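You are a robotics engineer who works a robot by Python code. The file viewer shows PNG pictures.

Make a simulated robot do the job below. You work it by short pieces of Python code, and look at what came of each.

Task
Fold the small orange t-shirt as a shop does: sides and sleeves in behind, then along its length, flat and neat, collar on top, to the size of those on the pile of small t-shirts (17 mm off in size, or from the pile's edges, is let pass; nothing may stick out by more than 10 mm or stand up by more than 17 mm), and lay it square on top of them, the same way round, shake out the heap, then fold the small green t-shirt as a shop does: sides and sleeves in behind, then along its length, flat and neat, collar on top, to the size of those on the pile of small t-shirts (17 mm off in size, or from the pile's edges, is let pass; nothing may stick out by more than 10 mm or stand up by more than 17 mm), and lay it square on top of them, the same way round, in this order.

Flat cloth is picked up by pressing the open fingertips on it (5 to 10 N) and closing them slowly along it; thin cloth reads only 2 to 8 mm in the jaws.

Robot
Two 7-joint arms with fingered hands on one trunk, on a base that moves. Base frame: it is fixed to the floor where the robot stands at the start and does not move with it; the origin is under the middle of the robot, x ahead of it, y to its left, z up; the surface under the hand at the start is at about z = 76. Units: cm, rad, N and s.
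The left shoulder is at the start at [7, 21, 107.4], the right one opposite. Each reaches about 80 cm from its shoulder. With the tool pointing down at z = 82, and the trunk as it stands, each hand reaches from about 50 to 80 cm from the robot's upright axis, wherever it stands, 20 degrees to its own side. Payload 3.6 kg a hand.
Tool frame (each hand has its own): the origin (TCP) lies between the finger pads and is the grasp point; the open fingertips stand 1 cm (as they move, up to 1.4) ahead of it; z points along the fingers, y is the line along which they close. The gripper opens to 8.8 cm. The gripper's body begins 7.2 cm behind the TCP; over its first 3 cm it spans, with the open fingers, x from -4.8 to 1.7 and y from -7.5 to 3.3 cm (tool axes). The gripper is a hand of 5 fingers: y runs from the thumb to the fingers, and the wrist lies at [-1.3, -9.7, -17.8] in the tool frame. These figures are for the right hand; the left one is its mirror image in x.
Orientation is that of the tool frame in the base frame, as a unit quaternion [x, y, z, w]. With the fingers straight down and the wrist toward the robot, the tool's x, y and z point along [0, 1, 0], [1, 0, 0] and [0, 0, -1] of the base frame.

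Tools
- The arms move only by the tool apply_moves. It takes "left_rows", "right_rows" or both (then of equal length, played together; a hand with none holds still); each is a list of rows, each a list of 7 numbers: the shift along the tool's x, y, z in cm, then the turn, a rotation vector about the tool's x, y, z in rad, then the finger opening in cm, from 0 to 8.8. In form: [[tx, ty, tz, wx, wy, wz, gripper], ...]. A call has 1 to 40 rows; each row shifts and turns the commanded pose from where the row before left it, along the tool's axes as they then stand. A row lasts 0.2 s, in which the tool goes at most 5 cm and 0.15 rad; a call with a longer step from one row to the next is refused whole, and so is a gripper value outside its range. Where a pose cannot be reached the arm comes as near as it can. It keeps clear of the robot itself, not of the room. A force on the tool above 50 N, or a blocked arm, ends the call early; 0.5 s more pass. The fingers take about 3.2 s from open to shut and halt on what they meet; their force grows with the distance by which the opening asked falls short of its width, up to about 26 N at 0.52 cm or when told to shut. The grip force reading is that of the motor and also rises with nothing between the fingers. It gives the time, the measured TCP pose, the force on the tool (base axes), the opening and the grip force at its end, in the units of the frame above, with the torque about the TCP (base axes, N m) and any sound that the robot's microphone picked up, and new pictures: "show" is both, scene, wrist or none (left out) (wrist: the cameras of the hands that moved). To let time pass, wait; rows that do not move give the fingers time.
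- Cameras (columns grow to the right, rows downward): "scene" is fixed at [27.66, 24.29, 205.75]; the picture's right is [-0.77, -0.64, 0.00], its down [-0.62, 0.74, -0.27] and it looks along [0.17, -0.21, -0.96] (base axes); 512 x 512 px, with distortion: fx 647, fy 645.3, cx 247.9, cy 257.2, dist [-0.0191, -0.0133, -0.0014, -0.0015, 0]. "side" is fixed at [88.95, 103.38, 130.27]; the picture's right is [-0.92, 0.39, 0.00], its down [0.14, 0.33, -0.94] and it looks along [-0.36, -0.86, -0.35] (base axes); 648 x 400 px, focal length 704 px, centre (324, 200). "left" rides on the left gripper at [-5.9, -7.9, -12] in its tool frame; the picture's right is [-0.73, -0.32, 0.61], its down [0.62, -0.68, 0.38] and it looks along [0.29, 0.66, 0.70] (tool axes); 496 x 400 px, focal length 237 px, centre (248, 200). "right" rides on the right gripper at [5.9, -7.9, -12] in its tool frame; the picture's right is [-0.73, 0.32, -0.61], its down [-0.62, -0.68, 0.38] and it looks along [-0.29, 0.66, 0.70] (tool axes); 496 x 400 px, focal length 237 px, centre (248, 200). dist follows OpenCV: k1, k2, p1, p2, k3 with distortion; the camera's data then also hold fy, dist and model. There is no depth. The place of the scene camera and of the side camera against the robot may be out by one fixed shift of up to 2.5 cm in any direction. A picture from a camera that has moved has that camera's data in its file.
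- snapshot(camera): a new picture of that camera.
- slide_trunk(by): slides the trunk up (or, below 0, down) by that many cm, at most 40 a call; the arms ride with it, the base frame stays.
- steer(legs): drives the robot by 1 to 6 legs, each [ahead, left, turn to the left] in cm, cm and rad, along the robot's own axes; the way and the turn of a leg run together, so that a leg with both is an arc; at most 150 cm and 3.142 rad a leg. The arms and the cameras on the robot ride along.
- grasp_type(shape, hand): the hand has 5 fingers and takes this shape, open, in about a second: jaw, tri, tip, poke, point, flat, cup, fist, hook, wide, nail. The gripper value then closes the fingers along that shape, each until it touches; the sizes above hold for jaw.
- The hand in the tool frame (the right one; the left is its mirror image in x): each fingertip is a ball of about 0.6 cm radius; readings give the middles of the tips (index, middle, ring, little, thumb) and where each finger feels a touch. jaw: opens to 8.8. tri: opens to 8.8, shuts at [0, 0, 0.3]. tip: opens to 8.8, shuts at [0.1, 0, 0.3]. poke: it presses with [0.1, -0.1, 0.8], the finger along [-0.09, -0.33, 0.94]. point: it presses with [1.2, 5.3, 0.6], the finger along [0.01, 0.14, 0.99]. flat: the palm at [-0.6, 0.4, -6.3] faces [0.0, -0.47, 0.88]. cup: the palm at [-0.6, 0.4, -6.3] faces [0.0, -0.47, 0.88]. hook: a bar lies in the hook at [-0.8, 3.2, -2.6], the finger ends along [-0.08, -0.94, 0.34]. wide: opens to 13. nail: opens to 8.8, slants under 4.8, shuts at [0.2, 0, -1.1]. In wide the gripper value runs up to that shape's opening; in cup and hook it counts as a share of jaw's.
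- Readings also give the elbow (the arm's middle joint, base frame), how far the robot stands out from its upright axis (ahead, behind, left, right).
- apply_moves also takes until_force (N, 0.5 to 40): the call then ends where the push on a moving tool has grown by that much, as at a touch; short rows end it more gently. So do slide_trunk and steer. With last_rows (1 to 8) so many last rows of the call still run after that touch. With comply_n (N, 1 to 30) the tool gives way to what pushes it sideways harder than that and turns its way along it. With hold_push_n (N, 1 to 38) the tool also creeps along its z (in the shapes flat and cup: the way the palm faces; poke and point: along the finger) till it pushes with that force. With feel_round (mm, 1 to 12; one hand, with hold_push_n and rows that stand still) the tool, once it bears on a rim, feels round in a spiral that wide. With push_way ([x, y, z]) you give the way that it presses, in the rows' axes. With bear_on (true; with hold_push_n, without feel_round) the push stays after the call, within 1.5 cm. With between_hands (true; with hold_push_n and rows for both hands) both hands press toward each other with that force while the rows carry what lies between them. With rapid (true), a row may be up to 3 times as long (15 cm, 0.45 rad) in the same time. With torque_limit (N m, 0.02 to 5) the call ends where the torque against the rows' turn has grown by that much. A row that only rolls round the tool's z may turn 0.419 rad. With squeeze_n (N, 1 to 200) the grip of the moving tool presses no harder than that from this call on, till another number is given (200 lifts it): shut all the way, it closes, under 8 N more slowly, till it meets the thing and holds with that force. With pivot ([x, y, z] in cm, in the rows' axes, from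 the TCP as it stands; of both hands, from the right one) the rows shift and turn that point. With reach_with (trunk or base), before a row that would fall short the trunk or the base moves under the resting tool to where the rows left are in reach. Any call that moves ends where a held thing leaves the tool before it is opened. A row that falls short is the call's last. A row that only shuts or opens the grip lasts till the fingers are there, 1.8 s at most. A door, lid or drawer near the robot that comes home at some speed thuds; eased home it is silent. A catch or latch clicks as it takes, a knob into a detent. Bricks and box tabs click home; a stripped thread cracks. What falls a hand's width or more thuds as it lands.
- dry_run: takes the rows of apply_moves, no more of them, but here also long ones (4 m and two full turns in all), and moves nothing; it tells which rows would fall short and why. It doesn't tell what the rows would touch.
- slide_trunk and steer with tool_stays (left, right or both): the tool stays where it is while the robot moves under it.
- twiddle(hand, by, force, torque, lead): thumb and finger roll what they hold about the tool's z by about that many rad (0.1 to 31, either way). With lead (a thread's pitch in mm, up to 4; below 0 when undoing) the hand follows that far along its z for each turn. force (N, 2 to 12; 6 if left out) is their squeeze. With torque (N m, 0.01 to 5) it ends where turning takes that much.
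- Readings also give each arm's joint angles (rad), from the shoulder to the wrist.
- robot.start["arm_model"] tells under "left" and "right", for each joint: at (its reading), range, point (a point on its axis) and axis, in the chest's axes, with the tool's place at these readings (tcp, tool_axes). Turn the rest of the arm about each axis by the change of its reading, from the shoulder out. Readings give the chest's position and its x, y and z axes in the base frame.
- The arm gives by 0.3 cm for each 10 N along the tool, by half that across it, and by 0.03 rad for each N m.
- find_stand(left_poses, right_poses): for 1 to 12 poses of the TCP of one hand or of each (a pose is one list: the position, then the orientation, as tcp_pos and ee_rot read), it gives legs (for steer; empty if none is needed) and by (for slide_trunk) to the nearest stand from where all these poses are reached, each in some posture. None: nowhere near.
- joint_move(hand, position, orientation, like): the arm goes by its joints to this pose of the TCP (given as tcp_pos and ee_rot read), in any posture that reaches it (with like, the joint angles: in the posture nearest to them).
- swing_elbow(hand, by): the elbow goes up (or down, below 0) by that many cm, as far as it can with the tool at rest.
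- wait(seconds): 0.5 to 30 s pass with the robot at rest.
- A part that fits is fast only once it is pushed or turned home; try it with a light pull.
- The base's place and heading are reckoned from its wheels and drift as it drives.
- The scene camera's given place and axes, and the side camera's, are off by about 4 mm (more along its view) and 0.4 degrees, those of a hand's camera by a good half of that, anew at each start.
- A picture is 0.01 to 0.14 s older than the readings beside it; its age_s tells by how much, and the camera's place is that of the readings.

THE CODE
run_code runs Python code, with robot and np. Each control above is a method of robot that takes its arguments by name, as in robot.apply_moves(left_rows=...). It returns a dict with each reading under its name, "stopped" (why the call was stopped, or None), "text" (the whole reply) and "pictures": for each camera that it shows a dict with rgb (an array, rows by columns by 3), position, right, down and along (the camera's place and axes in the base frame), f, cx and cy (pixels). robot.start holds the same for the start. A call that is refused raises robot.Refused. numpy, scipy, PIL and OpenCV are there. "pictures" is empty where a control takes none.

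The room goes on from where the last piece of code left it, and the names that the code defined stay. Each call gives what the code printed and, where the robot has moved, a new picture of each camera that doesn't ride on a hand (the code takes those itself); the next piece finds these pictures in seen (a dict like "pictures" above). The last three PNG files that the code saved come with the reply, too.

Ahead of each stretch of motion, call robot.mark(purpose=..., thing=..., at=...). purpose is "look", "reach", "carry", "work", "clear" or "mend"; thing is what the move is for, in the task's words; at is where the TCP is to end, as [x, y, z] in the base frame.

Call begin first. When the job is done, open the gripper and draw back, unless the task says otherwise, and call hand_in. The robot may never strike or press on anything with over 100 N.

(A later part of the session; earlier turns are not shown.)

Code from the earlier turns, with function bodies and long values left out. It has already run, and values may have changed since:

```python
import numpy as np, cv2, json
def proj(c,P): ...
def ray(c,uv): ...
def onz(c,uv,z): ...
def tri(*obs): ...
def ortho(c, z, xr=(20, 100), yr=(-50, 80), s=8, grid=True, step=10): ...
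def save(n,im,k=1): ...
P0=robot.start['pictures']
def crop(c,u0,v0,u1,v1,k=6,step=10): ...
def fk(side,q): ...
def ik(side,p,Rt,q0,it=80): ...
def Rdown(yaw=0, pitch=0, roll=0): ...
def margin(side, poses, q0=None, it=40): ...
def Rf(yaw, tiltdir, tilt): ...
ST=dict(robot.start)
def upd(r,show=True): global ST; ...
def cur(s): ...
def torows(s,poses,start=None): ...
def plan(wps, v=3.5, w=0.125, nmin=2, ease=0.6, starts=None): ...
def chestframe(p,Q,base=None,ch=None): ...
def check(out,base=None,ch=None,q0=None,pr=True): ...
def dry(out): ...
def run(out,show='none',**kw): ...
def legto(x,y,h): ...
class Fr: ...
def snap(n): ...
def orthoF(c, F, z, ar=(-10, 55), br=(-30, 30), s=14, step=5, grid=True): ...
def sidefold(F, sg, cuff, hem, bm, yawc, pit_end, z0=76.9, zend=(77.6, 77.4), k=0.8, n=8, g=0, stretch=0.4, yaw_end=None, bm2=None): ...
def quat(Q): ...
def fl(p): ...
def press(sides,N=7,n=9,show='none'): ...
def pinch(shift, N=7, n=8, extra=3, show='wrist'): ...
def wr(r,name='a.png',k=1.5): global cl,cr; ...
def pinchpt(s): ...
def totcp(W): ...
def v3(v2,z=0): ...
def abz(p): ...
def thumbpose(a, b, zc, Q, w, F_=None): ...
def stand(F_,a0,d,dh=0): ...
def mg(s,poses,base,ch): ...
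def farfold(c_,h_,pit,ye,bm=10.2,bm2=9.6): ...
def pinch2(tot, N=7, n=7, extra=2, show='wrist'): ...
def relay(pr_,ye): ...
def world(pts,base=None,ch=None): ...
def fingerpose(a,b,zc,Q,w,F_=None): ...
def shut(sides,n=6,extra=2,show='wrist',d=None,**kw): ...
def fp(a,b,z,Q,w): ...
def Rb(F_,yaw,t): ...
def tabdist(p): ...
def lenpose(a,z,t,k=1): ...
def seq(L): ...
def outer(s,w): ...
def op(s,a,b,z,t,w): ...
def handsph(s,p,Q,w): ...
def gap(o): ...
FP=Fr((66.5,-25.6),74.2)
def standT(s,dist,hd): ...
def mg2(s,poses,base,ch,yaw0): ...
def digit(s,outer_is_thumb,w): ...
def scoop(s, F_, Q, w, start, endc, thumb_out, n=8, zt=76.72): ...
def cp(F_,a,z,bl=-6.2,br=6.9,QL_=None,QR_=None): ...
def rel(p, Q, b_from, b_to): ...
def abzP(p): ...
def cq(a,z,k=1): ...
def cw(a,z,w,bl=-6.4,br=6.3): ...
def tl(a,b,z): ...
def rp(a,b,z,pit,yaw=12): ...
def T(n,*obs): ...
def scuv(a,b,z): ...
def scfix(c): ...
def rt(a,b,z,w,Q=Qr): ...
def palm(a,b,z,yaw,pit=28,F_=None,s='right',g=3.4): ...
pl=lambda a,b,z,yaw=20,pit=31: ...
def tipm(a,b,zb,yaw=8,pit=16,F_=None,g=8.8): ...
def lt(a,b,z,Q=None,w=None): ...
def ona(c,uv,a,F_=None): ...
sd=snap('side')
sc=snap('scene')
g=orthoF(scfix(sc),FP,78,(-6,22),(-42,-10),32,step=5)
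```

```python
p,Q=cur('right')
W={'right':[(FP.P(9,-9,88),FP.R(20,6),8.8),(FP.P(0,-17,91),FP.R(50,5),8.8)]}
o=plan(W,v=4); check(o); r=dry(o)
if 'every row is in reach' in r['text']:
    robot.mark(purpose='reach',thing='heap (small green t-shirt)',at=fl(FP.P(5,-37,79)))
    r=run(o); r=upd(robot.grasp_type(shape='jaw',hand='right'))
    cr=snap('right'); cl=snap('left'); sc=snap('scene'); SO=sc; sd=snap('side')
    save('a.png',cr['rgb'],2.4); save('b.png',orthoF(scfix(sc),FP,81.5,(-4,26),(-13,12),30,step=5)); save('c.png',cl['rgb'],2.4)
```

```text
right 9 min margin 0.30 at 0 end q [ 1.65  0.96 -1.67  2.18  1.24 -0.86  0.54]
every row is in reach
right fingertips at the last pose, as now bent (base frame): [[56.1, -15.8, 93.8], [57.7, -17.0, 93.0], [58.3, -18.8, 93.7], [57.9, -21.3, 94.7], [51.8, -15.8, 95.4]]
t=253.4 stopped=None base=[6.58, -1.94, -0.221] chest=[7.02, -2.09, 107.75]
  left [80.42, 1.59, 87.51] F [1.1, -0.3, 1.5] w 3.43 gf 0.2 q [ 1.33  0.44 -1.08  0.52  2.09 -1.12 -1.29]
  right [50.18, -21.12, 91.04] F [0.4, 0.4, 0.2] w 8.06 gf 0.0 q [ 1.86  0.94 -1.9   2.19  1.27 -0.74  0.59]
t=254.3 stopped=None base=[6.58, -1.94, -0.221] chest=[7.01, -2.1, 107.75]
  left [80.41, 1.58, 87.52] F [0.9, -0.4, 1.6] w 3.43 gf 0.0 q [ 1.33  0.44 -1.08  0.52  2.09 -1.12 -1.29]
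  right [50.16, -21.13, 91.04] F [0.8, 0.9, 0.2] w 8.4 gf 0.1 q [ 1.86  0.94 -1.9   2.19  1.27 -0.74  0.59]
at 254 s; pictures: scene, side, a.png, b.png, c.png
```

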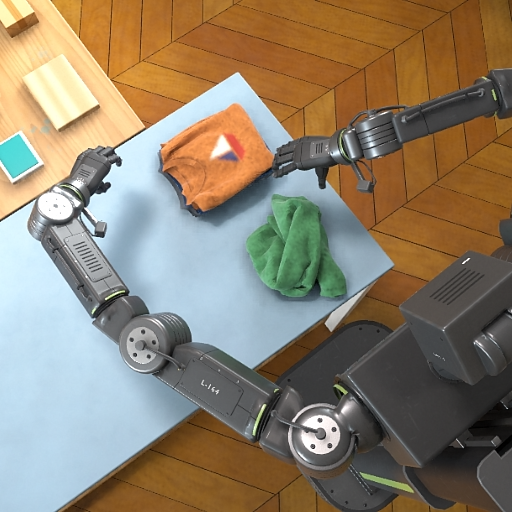

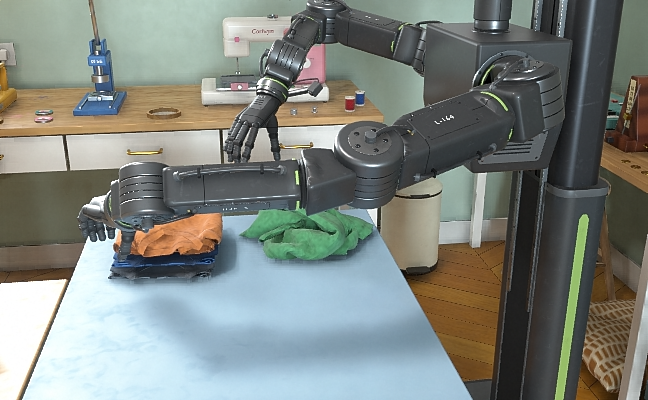

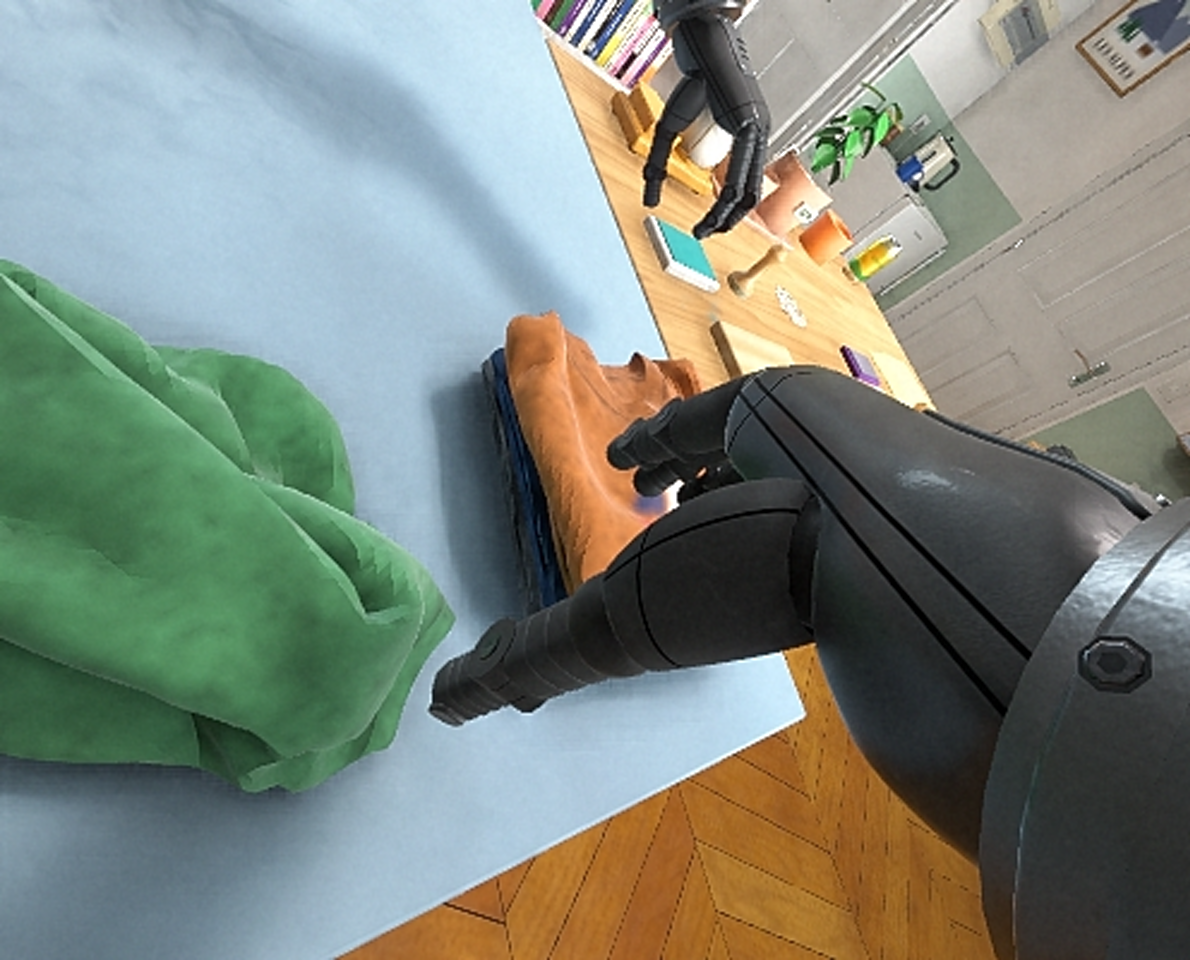

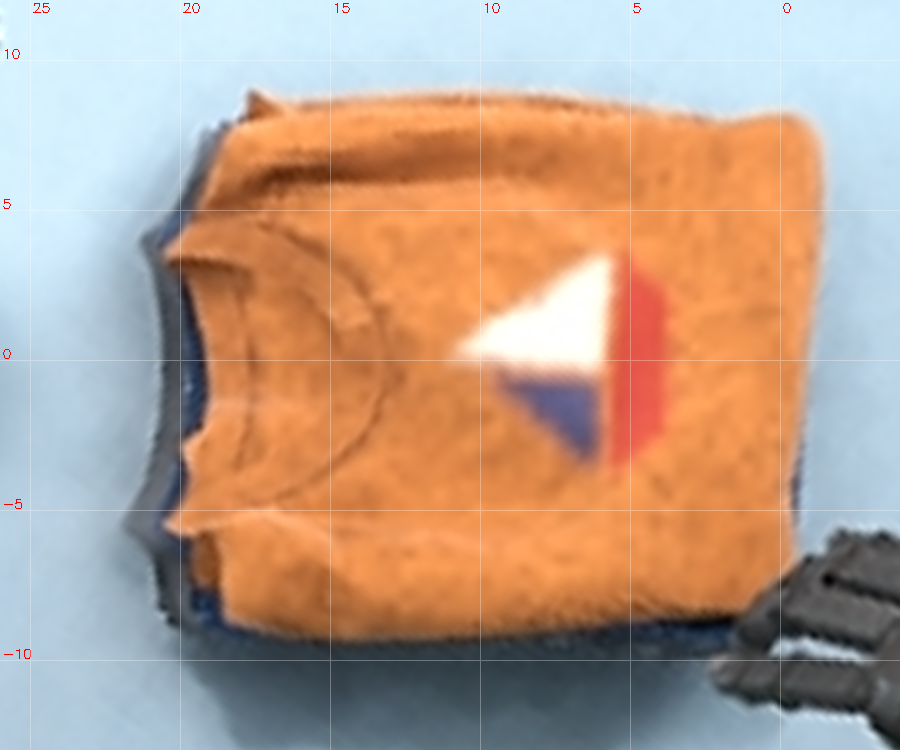

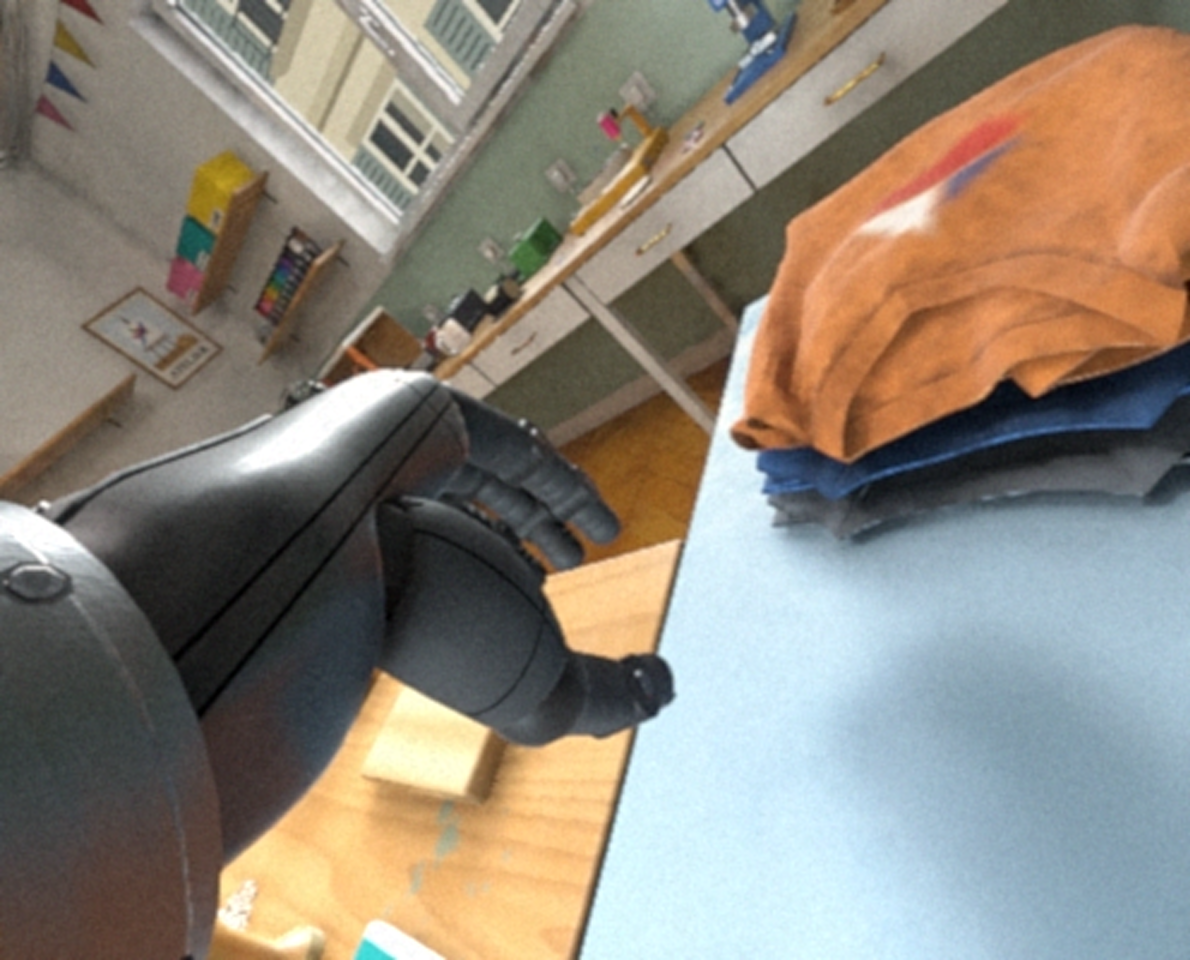

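```python
def enh(im):
    im=im.astype(np.float32); b=cv2.GaussianBlur(im,(0,0),25); return np.clip(128+(im-b)*3+ (b-128)*.5,0,255).astype(np.uint8)
save('a.png',enh(crop(cr,60,220,210,345,8)))
save('b.png',np.hstack([enh(crop(P0['left'],215,135,315,290,6)),enh(crop(P0['left'],345,225,496,380,6))]))
save('c.png',enh(crop(P0['right'],0,0,190,190,5)))
```

```text
at 254 s; pictures: a.png, b.png, c.png
```

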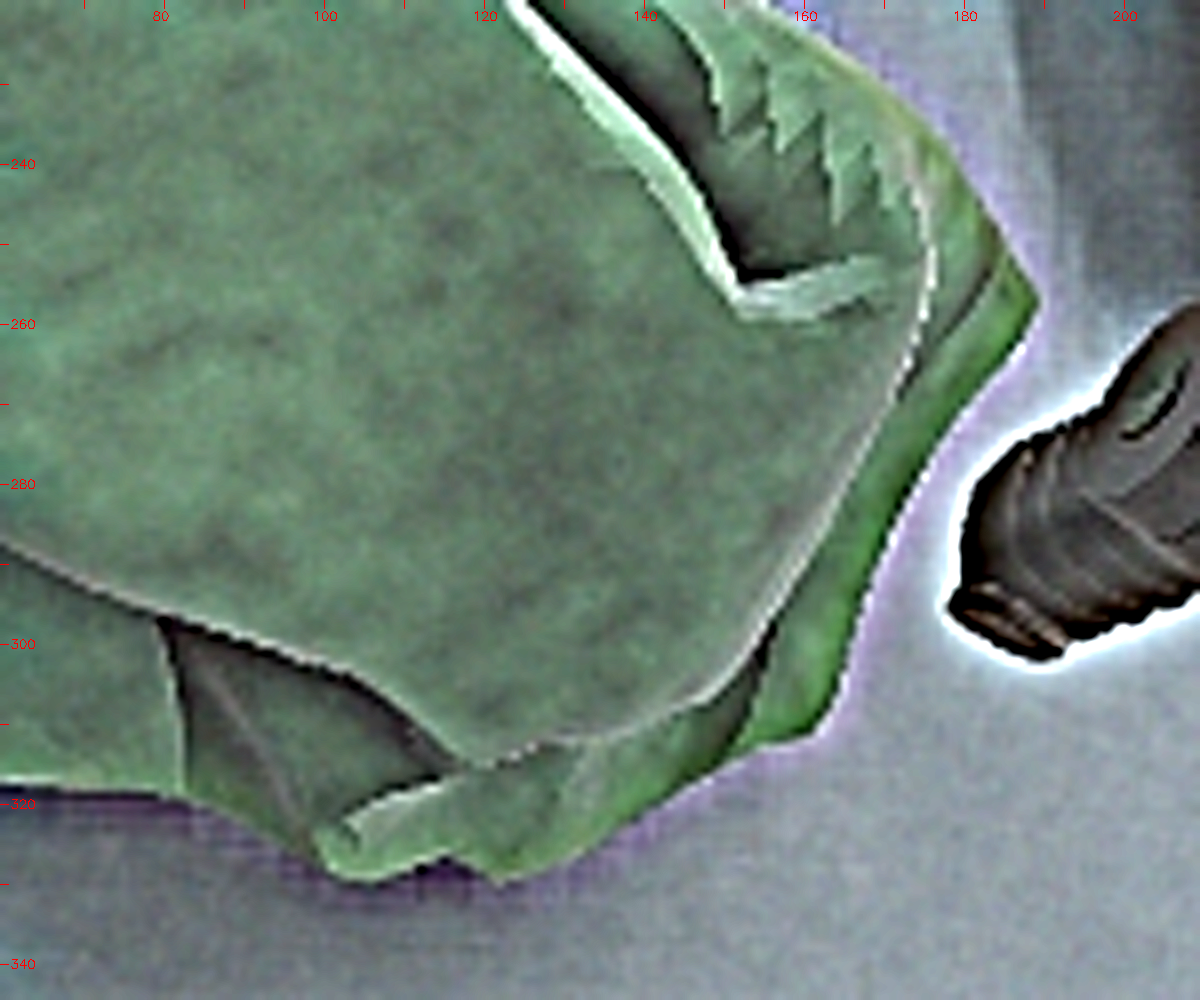

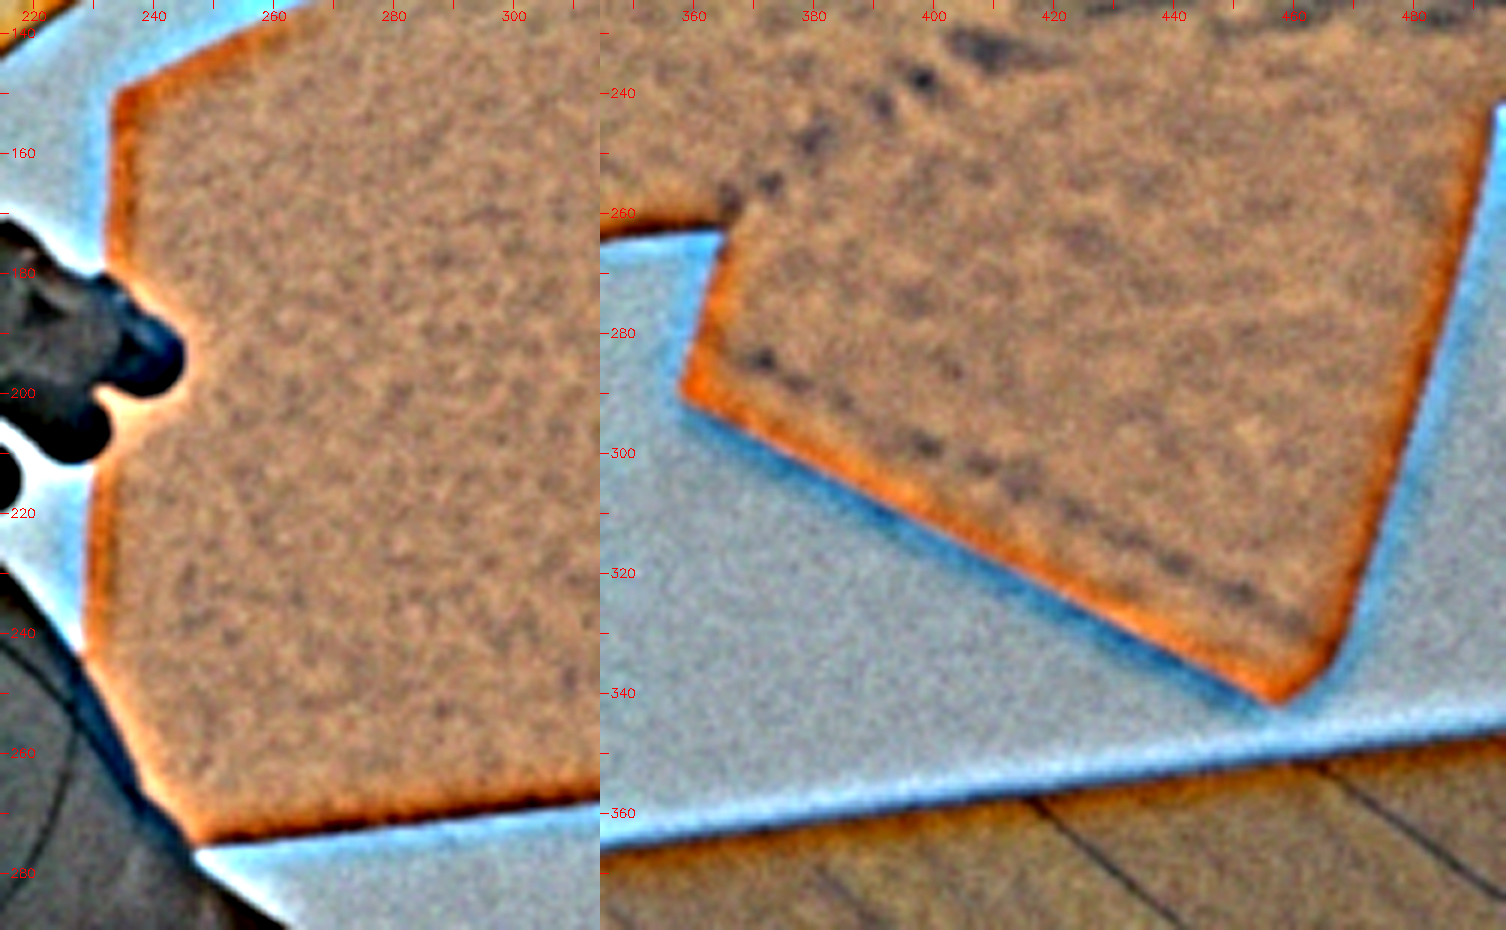

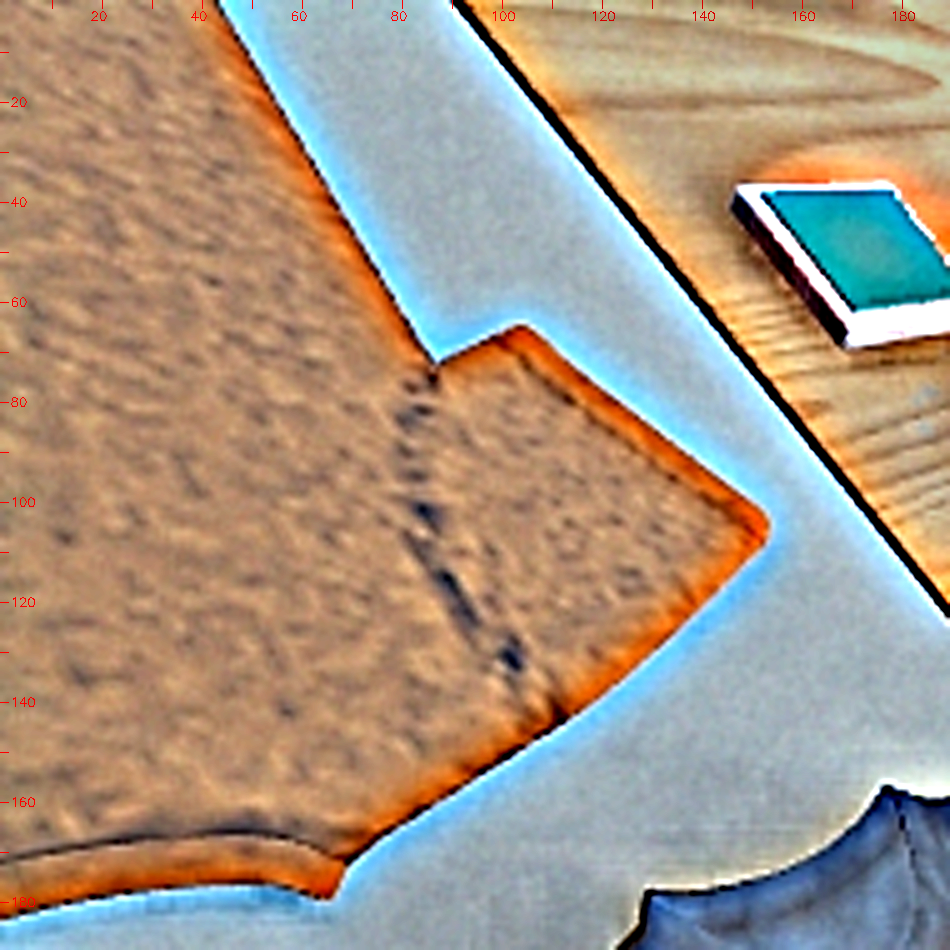

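```python
s2=scfix(sc)
save('a.png',crop(sc,260,185,330,235,14))
c1=T('hem corner',(cr,(189.5,257)),(P0['right'],(161,300)))
c1b=T('hem corner sc',(cr,(189.5,257)),(s2,(274,193.5)))
c2_=T('hem bend',(cr,(162,311)),(P0['right'],(163,350)))
c2b=T('hem bend sc',(cr,(162,311)),(s2,(303,195.5)))
T('peak',(cr,(151,257)),(P0['right'],(134,352)))
for uv in ((175,245),(172,268),(160,290)):
    print(uv,[abzP(onz(cr,uv,z)).round(1) for z in (78,80,82)])
for uv in ((189.5,257),(178,273),(168,293),(162,311)): print(abzP(onz(cr,uv,76.3)).round(1))
```

```text
hem corner [  3.23 -11.72  75.36] [0.04 0.04]
hem corner sc [  2.98 -12.21  76.31] [0.02 0.02]
hem bend [ -2.23 -15.77  74.92] [0. 0.]
hem bend sc [ -2.24 -15.76  75.01] [0.04 0.04]
peak [  2.26 -19.01  81.2 ] [0.2 0.2]
(175, 245) [array([  4.1, -14.7,  78. ]), array([  3.5, -15.8,  80. ]), array([  2.9, -16.8,  82. ])]
(172, 268) [array([  1.6, -15.5,  78. ]), array([  1.2, -16.4,  80. ]), array([  0.8, -17.4,  82. ])]
(160, 290) [array([ -0.4, -17. ,  78. ]), array([ -0.6, -17.8,  80. ]), array([ -0.9, -18.7,  82. ])]
[  3.  -12.2  76.3]
[  1.3 -14.   76.3]
[ -0.7 -15.5  76.3]
[ -2.3 -16.3  76.3]
at 254 s; pictures: a.png
```

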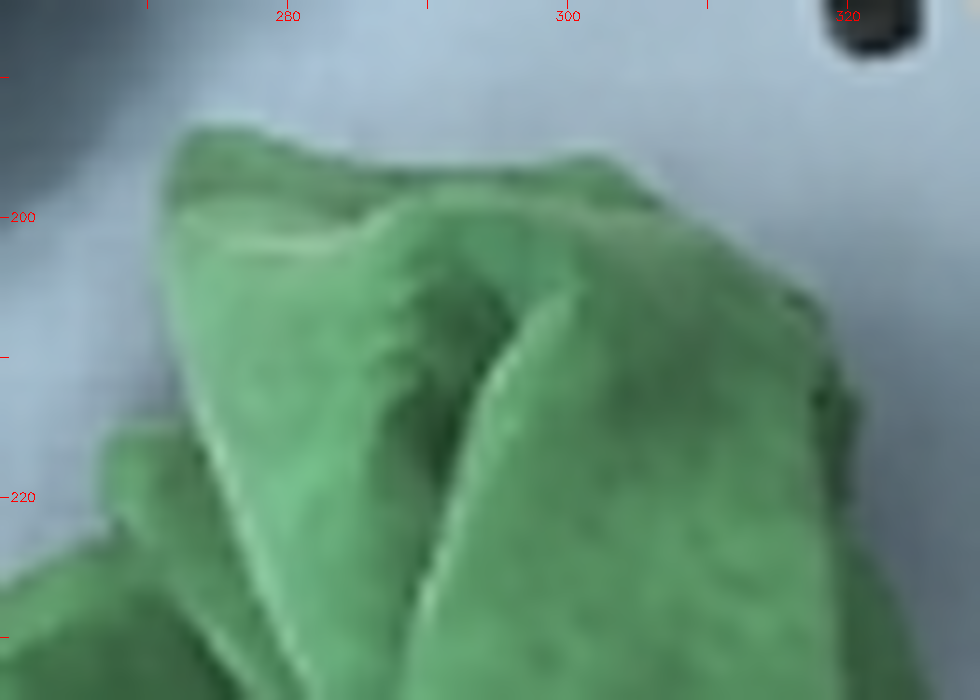

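```python
def pileclear(s,p,Q,w,top=83.2):
    A,r_=handsph(s,p,Q,w); ab=np.array([np.r_[FP.ab(x),x[2]] for x in A])
    lo=np.array([-1.5,-8.6,70]);hi=np.array([20.6,9,top]); d=np.linalg.norm(np.maximum(0,np.maximum(lo-ab,ab-hi)),axis=1)-r_
    return d.min()
C=np.array([3.1,-12.0]); eh=np.array([-.8,-.6]); ns=np.array([.6,-.8])
for yaw in (-20,-37,-50,-65,-80):
  for pit in (0,6):
    for dx in (2.0,3.0):
        Q=FP.R(yaw,pit); w=2.6
        y=np.array([np.sin(np.radians(yaw)),np.cos(np.radians(yaw))])
        fo=C+eh*dx-ns*.15; t=fo-y*(w/2+.6); p=FP.P(*t,77.0); th=t-y*(w/2+.6)
        m=check(plan({'left':[(FP.P(15,-8,92),FP.R(-50,10),3),(p+[0,0,6],Q,w),(p,Q,w)]}),pr=False)['left'][0]
        print(yaw,pit,dx,'clear %.1f'%pileclear('left',p,Q,w),'thumb in from hem %.1f from seam %.1f'%((th-C)@ns,(th-C)@eh),'margin %.2f'%m.min())
```

```text
-20 0 2.0 clear 0.8 thumb in from hem 3.5 from seam 3.1 margin 0.32
-20 0 3.0 clear 1.4 thumb in from hem 3.5 from seam 4.1 margin 0.32
-20 6 2.0 clear 1.3 thumb in from hem 3.5 from seam 3.1 margin 0.30
-20 6 3.0 clear 1.9 thumb in from hem 3.5 from seam 4.1 margin 0.30
-37 0 2.0 clear 0.1 thumb in from hem 3.6 from seam 2.0 margin 0.37
-37 0 3.0 clear 0.7 thumb in from hem 3.6 from seam 3.0 margin 0.37
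-37 6 2.0 clear 0.5 thumb in from hem 3.6 from seam 2.0 margin 0.37
-37 6 3.0 clear 1.1 thumb in from hem 3.6 from seam 3.0 margin 0.37
-50 0 2.0 clear -0.3 thumb in from hem 3.6 from seam 1.1 margin 0.37
-50 0 3.0 clear 0.3 thumb in from hem 3.6 from seam 2.1 margin 0.37
-50 6 2.0 clear 0.0 thumb in from hem 3.6 from seam 1.1 margin 0.37
-50 6 3.0 clear 0.6 thumb in from hem 3.6 from seam 2.1 margin 0.37
-65 0 2.0 clear -0.4 thumb in from hem 3.2 from seam 0.2 margin 0.37
-65 0 3.0 clear 0.2 thumb in from hem 3.2 from seam 1.2 margin 0.37
-65 6 2.0 clear -0.2 thumb in from hem 3.2 from seam 0.2 margin 0.37
-65 6 3.0 clear 0.4 thumb in from hem 3.2 from seam 1.2 margin 0.37
-80 0 2.0 clear -0.3 thumb in from hem 2.6 from seam -0.6 margin 0.37
-80 0 3.0 clear 0.3 thumb in from hem 2.6 from seam 0.4 margin 0.37
-80 6 2.0 clear -0.3 thumb in from hem 2.6 from seam -0.6 margin 0.37
-80 6 3.0 clear 0.3 thumb in from hem 2.6 from seam 0.4 margin 0.37
at 254 s; pictures: none, as the robot has not moved
```

```python
yaw=-43; QLh=FP.R(yaw,3); w=2.2
y=np.array([np.sin(np.radians(yaw)),np.cos(np.radians(yaw))])
fo=C+eh*2.9-ns*.1; t=fo-y*(w/2+.6); pg=FP.P(*t,77.3); print(t,pileclear('left',pg,QLh,w))
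W={'left':[(FP.P(22,-4,90),FP.R(-54,15),3),(FP.P(8,-14,89),FP.R(-46,6),2.4),(FP.P(*(t+y*.3),83.5),QLh,w),(FP.P(*(t+y*.3),80.5),QLh,w)],
   'right':[(FP.P(-6,-17,92),FP.R(52,5),7.5),(FP.P(-12,-17,92),FP.R(56,8),6.5),(FP.P(-14,-17,91),FP.R(58,10),6),(FP.P(-14.5,-17,91),FP.R(58,10),6)]}
o=plan(W,v=4); check(o); print(gap(o).round(1)); print(np.round([pileclear('left',*x) for x in o['left']],1)); r=dry(o)
if 'every row is in reach' in r['text']:
    robot.mark(purpose='reach',thing='heap (hem corner of the small green t-shirt)',at=fl(pg))
    r=run(o,'both'); wr(r,'a.png',1.6)
```

```text
[  1.88 -14.9 ] 0.6419901470849328
left 13 min margin 0.38 at 0 end q [ 1.36  0.36 -1.64  1.79  0.85 -0.94  0.83]
right 13 min margin 0.33 at 2 end q [ 1.45  1.4  -1.47  2.08  1.83 -0.78 -0.39]
[27.8 26.5 24.7 22.8 20.8 18.5 16.1 13.8 11.9  9.6  8.4  9.1 10. ]
[7.4 6.8 6.4 6.3 5.5 5.4 5.7 5.4 5.1 3.7 1.8 1.2 0.6]
every row is in reach
left fingertips at the last pose, as now bent (base frame): [[53.7, -22.3, 80.3], [54.9, -21.5, 80.4], [56.1, -20.8, 80.6], [57.2, -20.3, 81.7], [51.7, -17.8, 80.2]]
right fingertips at the last pose, as now bent (base frame): [[49.6, -31.1, 91.6], [50.6, -32.1, 91.6], [51.6, -33.0, 92.0], [52.1, -34.5, 93.6], [42.5, -37.3, 89.9]]
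t=258.4 stopped=None base=[6.58, -1.94, -0.221] chest=[6.91, -2.2, 107.83]
  left [52.93, -19.92, 80.59] F [-0.2, -0.5, 0.2] w 2.29 gf 0.1 q [ 1.35  0.38 -1.63  1.8   0.85 -0.95  0.81]
  right [46.16, -34.85, 90.93] F [0.2, 0.5, 0.2] w 6.19 gf 0.0 q [ 1.81  1.4  -1.86  2.1   1.85 -0.72 -0.39]
at 258 s; pictures: scene, side, a.png
```

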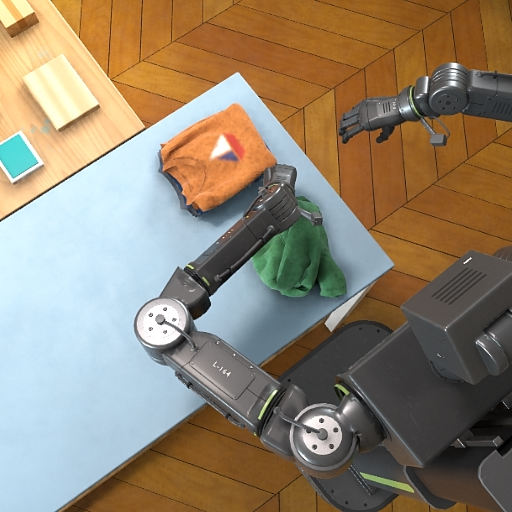

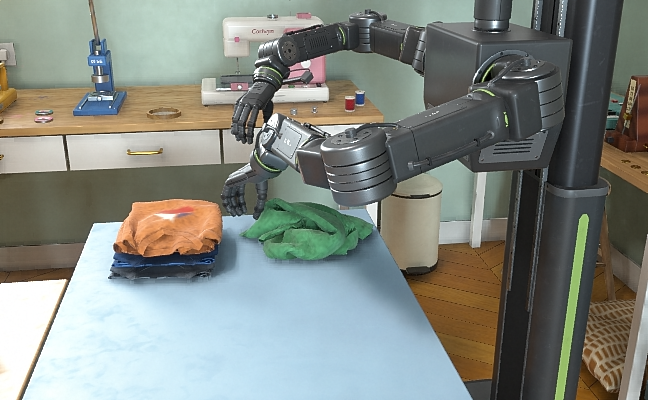

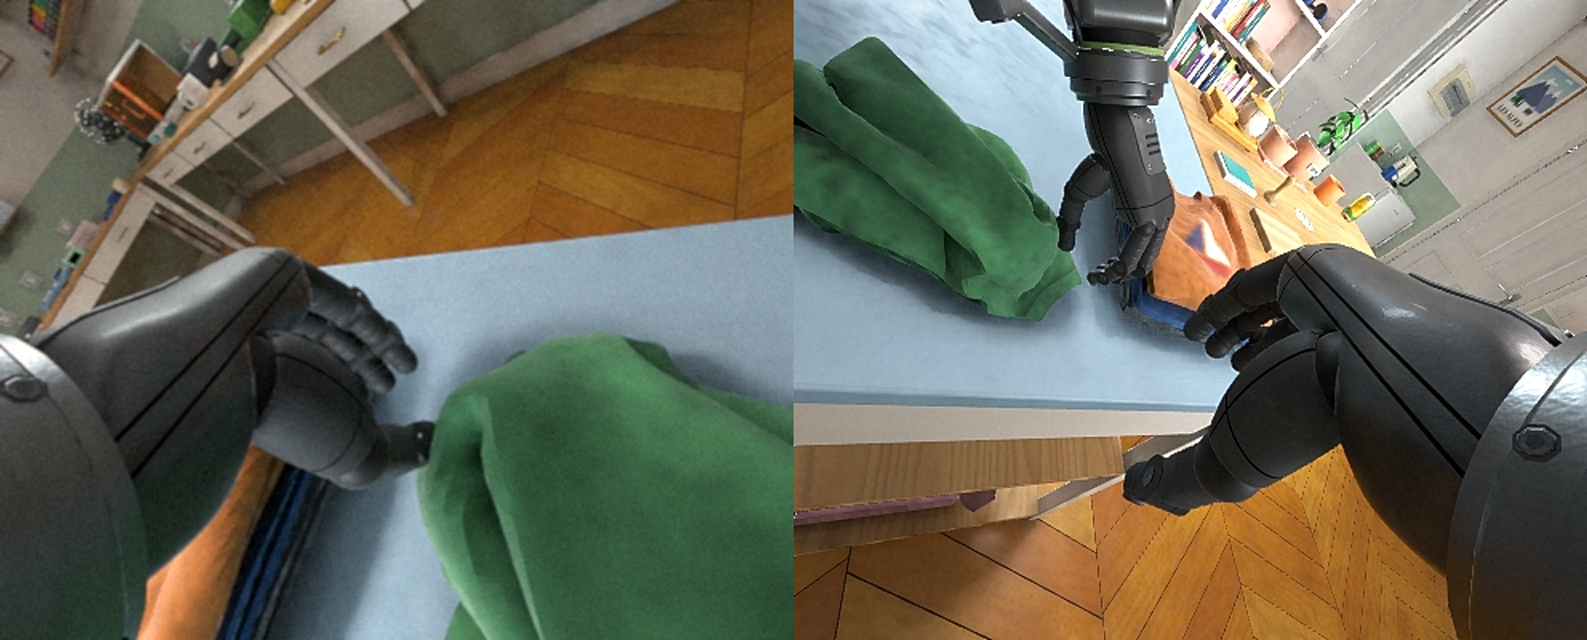

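```python
p,Q=cur('left'); tips=[p+Q@np.array(t) for t in ST['left_fingertips']]
im=crop(cr,110,100,250,220,8)
for t in tips:
    for z in (t[2],76.7):
        uv=proj(cr,np.array([[t[0],t[1],z]]))[0]; cv2.circle(im,(int((uv[0]-110+.5)*8),int((uv[1]-100+.5)*8)),5,(255,0,0) if z<77 else (255,255,0),-1)
save('a.png',im); sd=seen['side']; im=crop(sd,205,165,305,250,10)
for t in tips:
    for z in (t[2],76.7):
        uv=proj(sd,np.array([[t[0],t[1],z-1.3]]))[0]; cv2.circle(im,(int((uv[0]-205+.5)*10),int((uv[1]-165+.5)*10)),5,(255,0,0) if z<77 else (255,255,0),-1)
save('b.png',im)
```

```text
at 258 s; pictures: a.png, b.png
```

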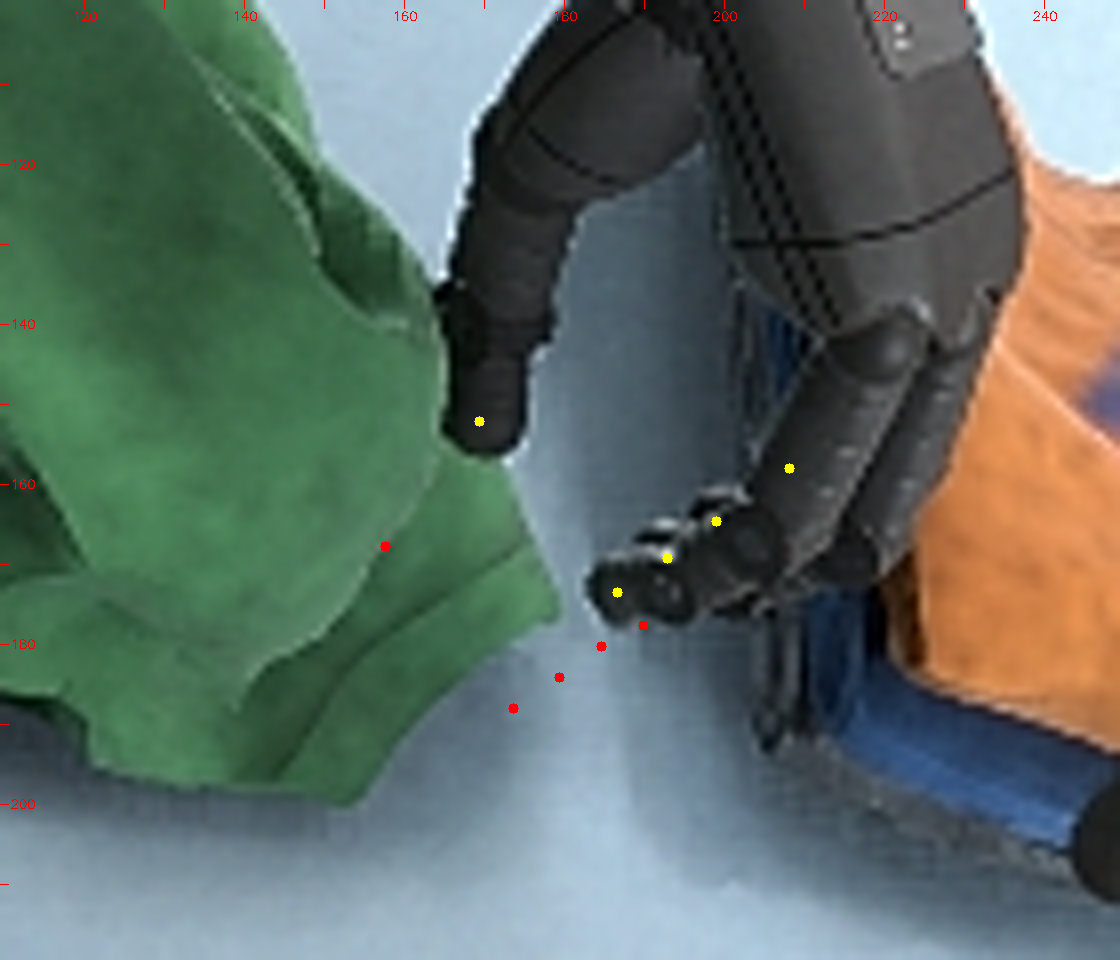

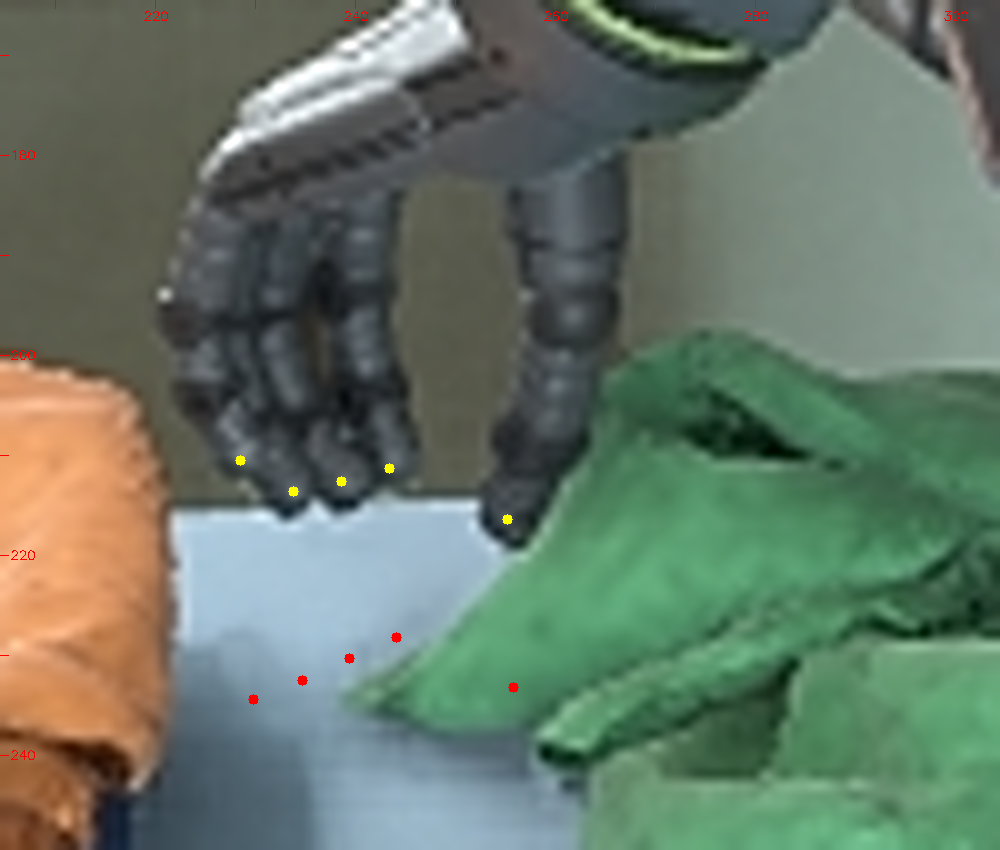

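```python
p,Q=cur('left'); pg2=p+Q@np.array([.6,-.1,0]); pg2[2]=77.3
o=plan({'left':[(np.r_[pg2[:2],79.0],QLh,2.2),(pg2,QLh,2.2)]},v=1.4); print(pileclear('left',pg2,QLh,2.2))
run(o); press(['left'],7,6); r=pinch2({'left':-.6},7,6,2,'wrist'); cr=snap('right'); cl=r['pictures']['left']
save('a.png',np.hstack([cl['rgb'],cr['rgb']]),1.6); save('b.png',crop(cr,110,100,250,220,8))
```

```text
0.006471127574457447
t=260.0 stopped=None base=[6.58, -1.94, -0.221] chest=[6.88, -2.19, 107.83]
  left [53.39, -19.53, 77.38] F [0.4, 0.3, 2.8] w 2.29 gf 0.0 q [ 1.29  0.38 -1.65  1.75  0.79 -0.89  0.8 ]
  right [46.13, -34.87, 90.95] F [0.4, 0.6, 0.1] w 6.19 gf 0.1 q [ 1.8   1.4  -1.86  2.1   1.86 -0.72 -0.39]
t=261.5 stopped=None base=[6.58, -1.94, -0.221] chest=[6.83, -2.16, 107.83]
  left [53.39, -19.53, 77.34] F [0.3, 1.4, 7.3] w 2.18 gf 0.0 q [ 1.29  0.37 -1.65  1.75  0.79 -0.89  0.8 ]
  right [46.12, -34.86, 90.95] F [0.3, 0.5, 0.1] w 6.19 gf 0.0 q [ 1.8   1.4  -1.86  2.1   1.86 -0.72 -0.39]
t=264.6 stopped=None base=[6.58, -1.94, -0.221] chest=[6.82, -2.22, 107.83]
  left [53.06, -19.13, 76.84] F [0.6, -1.7, 7.5] w 0.31 gf 26.3 q [ 1.27  0.39 -1.65  1.77  0.76 -0.89  0.81]
  right [46.1, -34.9, 90.94] F [0.5, 0.7, 0.3] w 6.19 gf 0.0 q [ 1.8   1.4  -1.86  2.1   1.86 -0.72 -0.39]
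at 265 s; pictures: scene, side, a.png, b.png
```

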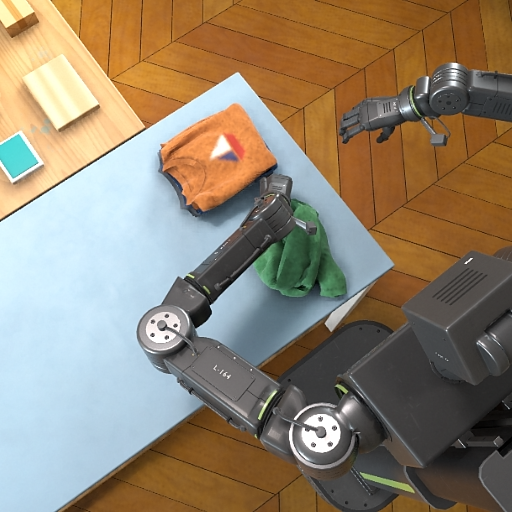

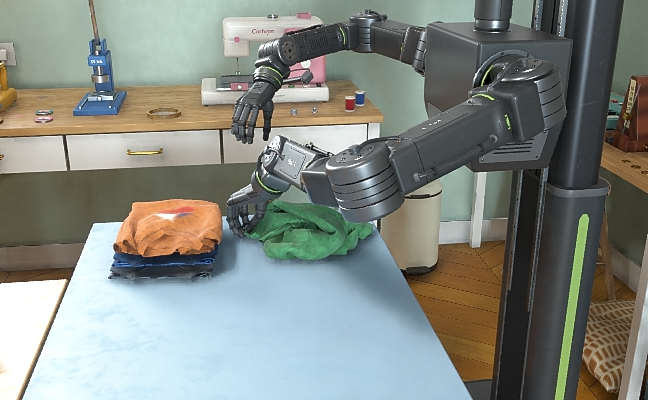

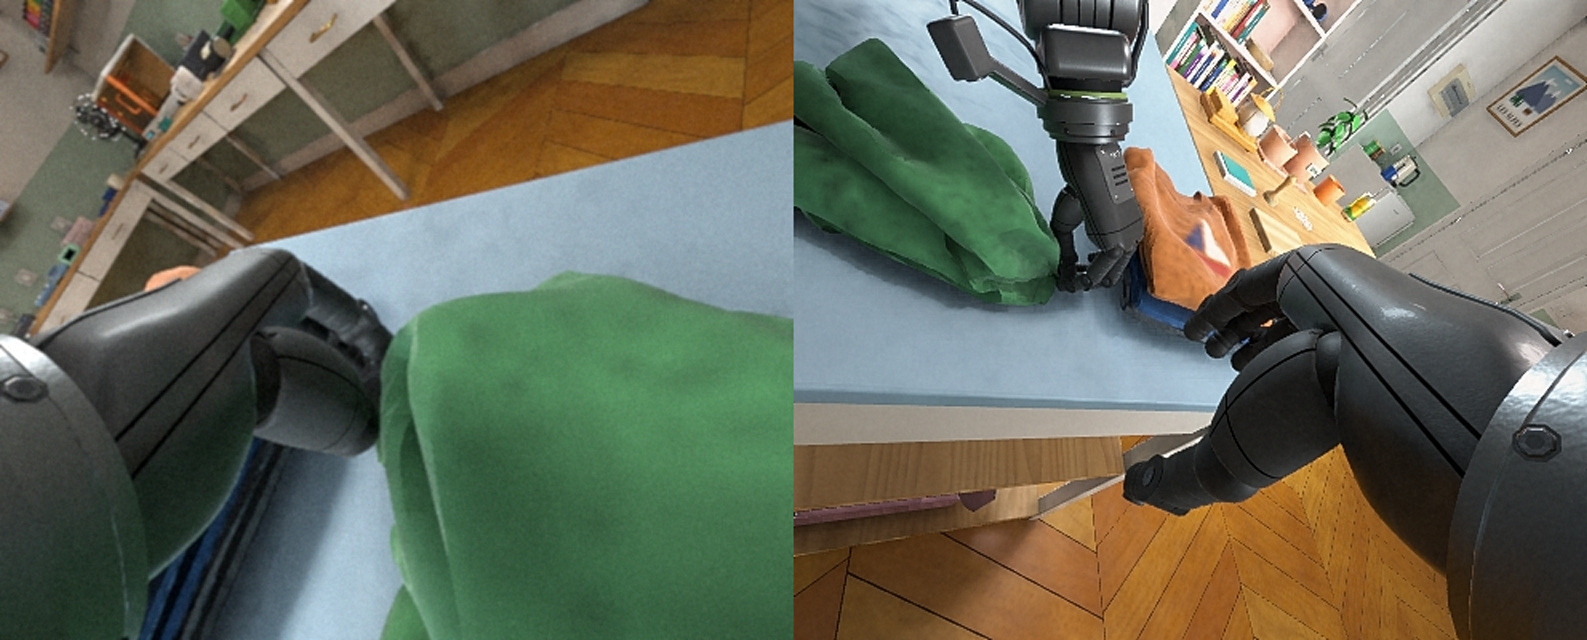

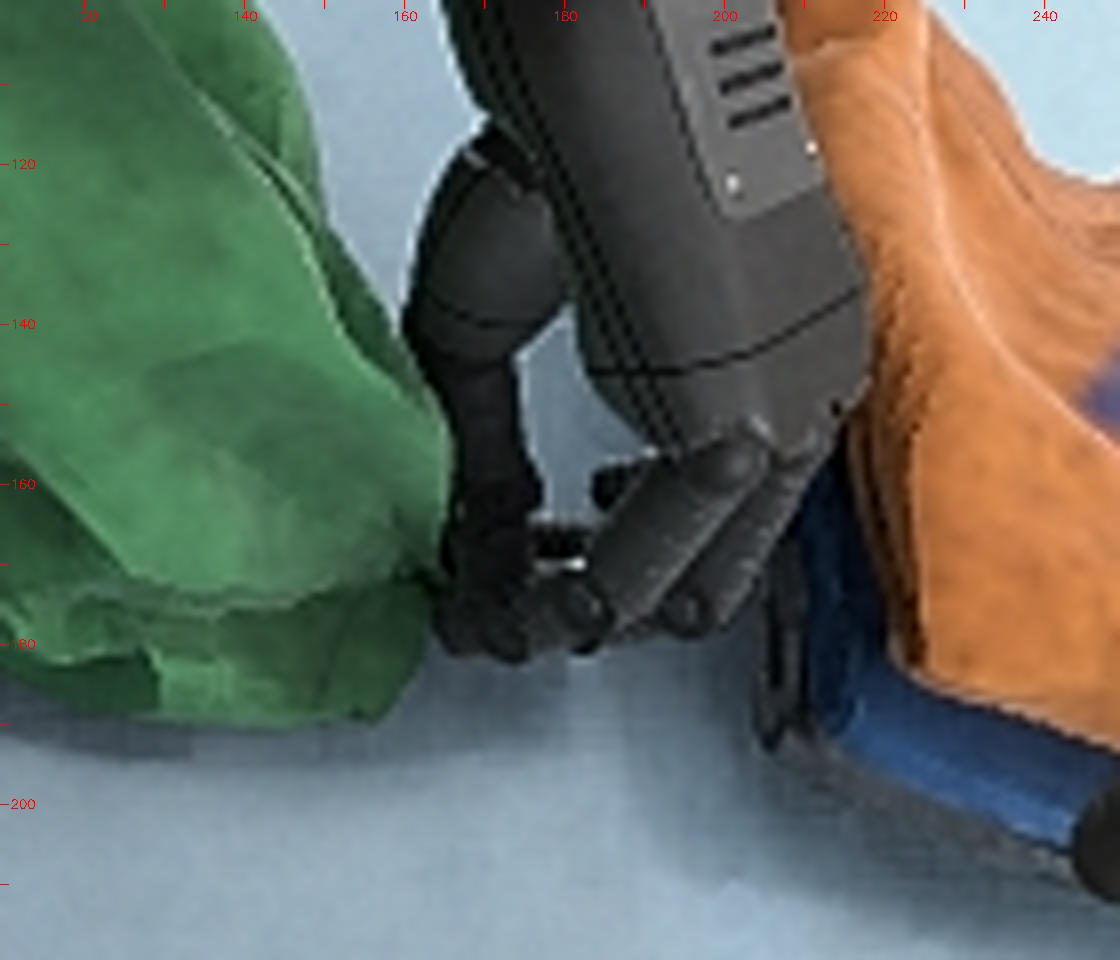

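```python
p,Q=cur('left')
W={'left':[(p+[-.6,0,3],Q,0),(FP.P(5,-20,90),FP.R(-38,5),0),(FP.P(13,-22,104),FP.R(-25,10),0)]}
o=plan(W,v=3.2); check(o); r=dry(o)
if 'every row is in reach' in r['text']:
    robot.mark(purpose='work',thing='heap (lift it by a hem corner to shake it out)',at=fl(o['left'][-1][0]))
    r=run(o,'wrist'); cl=r['pictures']['left']; cr=snap('right'); save('a.png',np.hstack([cl['rgb'],cr['rgb']]),1.6)
```

```text
left 12 min margin 0.19 at 11 end q [ 2.24  0.75 -1.8   2.33  1.31 -1.06  1.26]
every row is in reach
left fingertips at the last pose, as now bent (base frame): [[49.1, -7.9, 103.7], [50.1, -6.7, 103.7], [50.7, -5.6, 103.7], [51.4, -4.6, 104.8], [49.4, -7.4, 104.3]]
t=266.8 stopped=stopped in row 8 (left hand): the held thing left the tool; the commanded pose is now the measured one base=[6.58, -1.94, -0.221] chest=[6.9, -2.18, 107.88]
  left [48.67, -13.65, 93.21] F [-0.1, -0.8, 0.0] w 0.0 gf 25.7 q [ 1.59  0.57 -1.52  2.22  0.97 -1.22  1.09]
  right [46.16, -34.88, 90.94] F [0.0, 0.4, 0.4] w 6.19 gf 0.0 q [ 1.82  1.4  -1.88  2.1   1.86 -0.72 -0.39]
clock: 266.8
left_tcp_pos: [48.67, -13.65, 93.21]
left_ee_rot: [0.94, 0.337, 0.018, 0.047]
left_force: [-0.1, -0.8, 0.0]
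left_moment: [0.12, 0.0, 0.03]
left_width: 0.0
left_finger_force: 25.7
left_shape: jaw
left_fingertips: [[-0.53, -0.04, 0.04], [1.0, -0.03, 0.05], [2.38, 0.07, 0.11], [3.5, 0.27, -1.03], [0.08, 1.33, -0.67]]
left_joint angles: [1.593, 0.569, -1.517, 2.217, 0.974, -1.218, 1.091]
left_elbow: [47.8, 24.8, 108.7]
right_tcp_pos: [46.16, -34.88, 90.94]
right_ee_rot: [0.407, 0.909, 0.079, 0.034]
right_force: [0.0, 0.4, 0.4]
right_moment: [-0.07, 0.04, -0.03]
right_width: 6.19
right
at 267 s; pictures: scene, side, a.png
```

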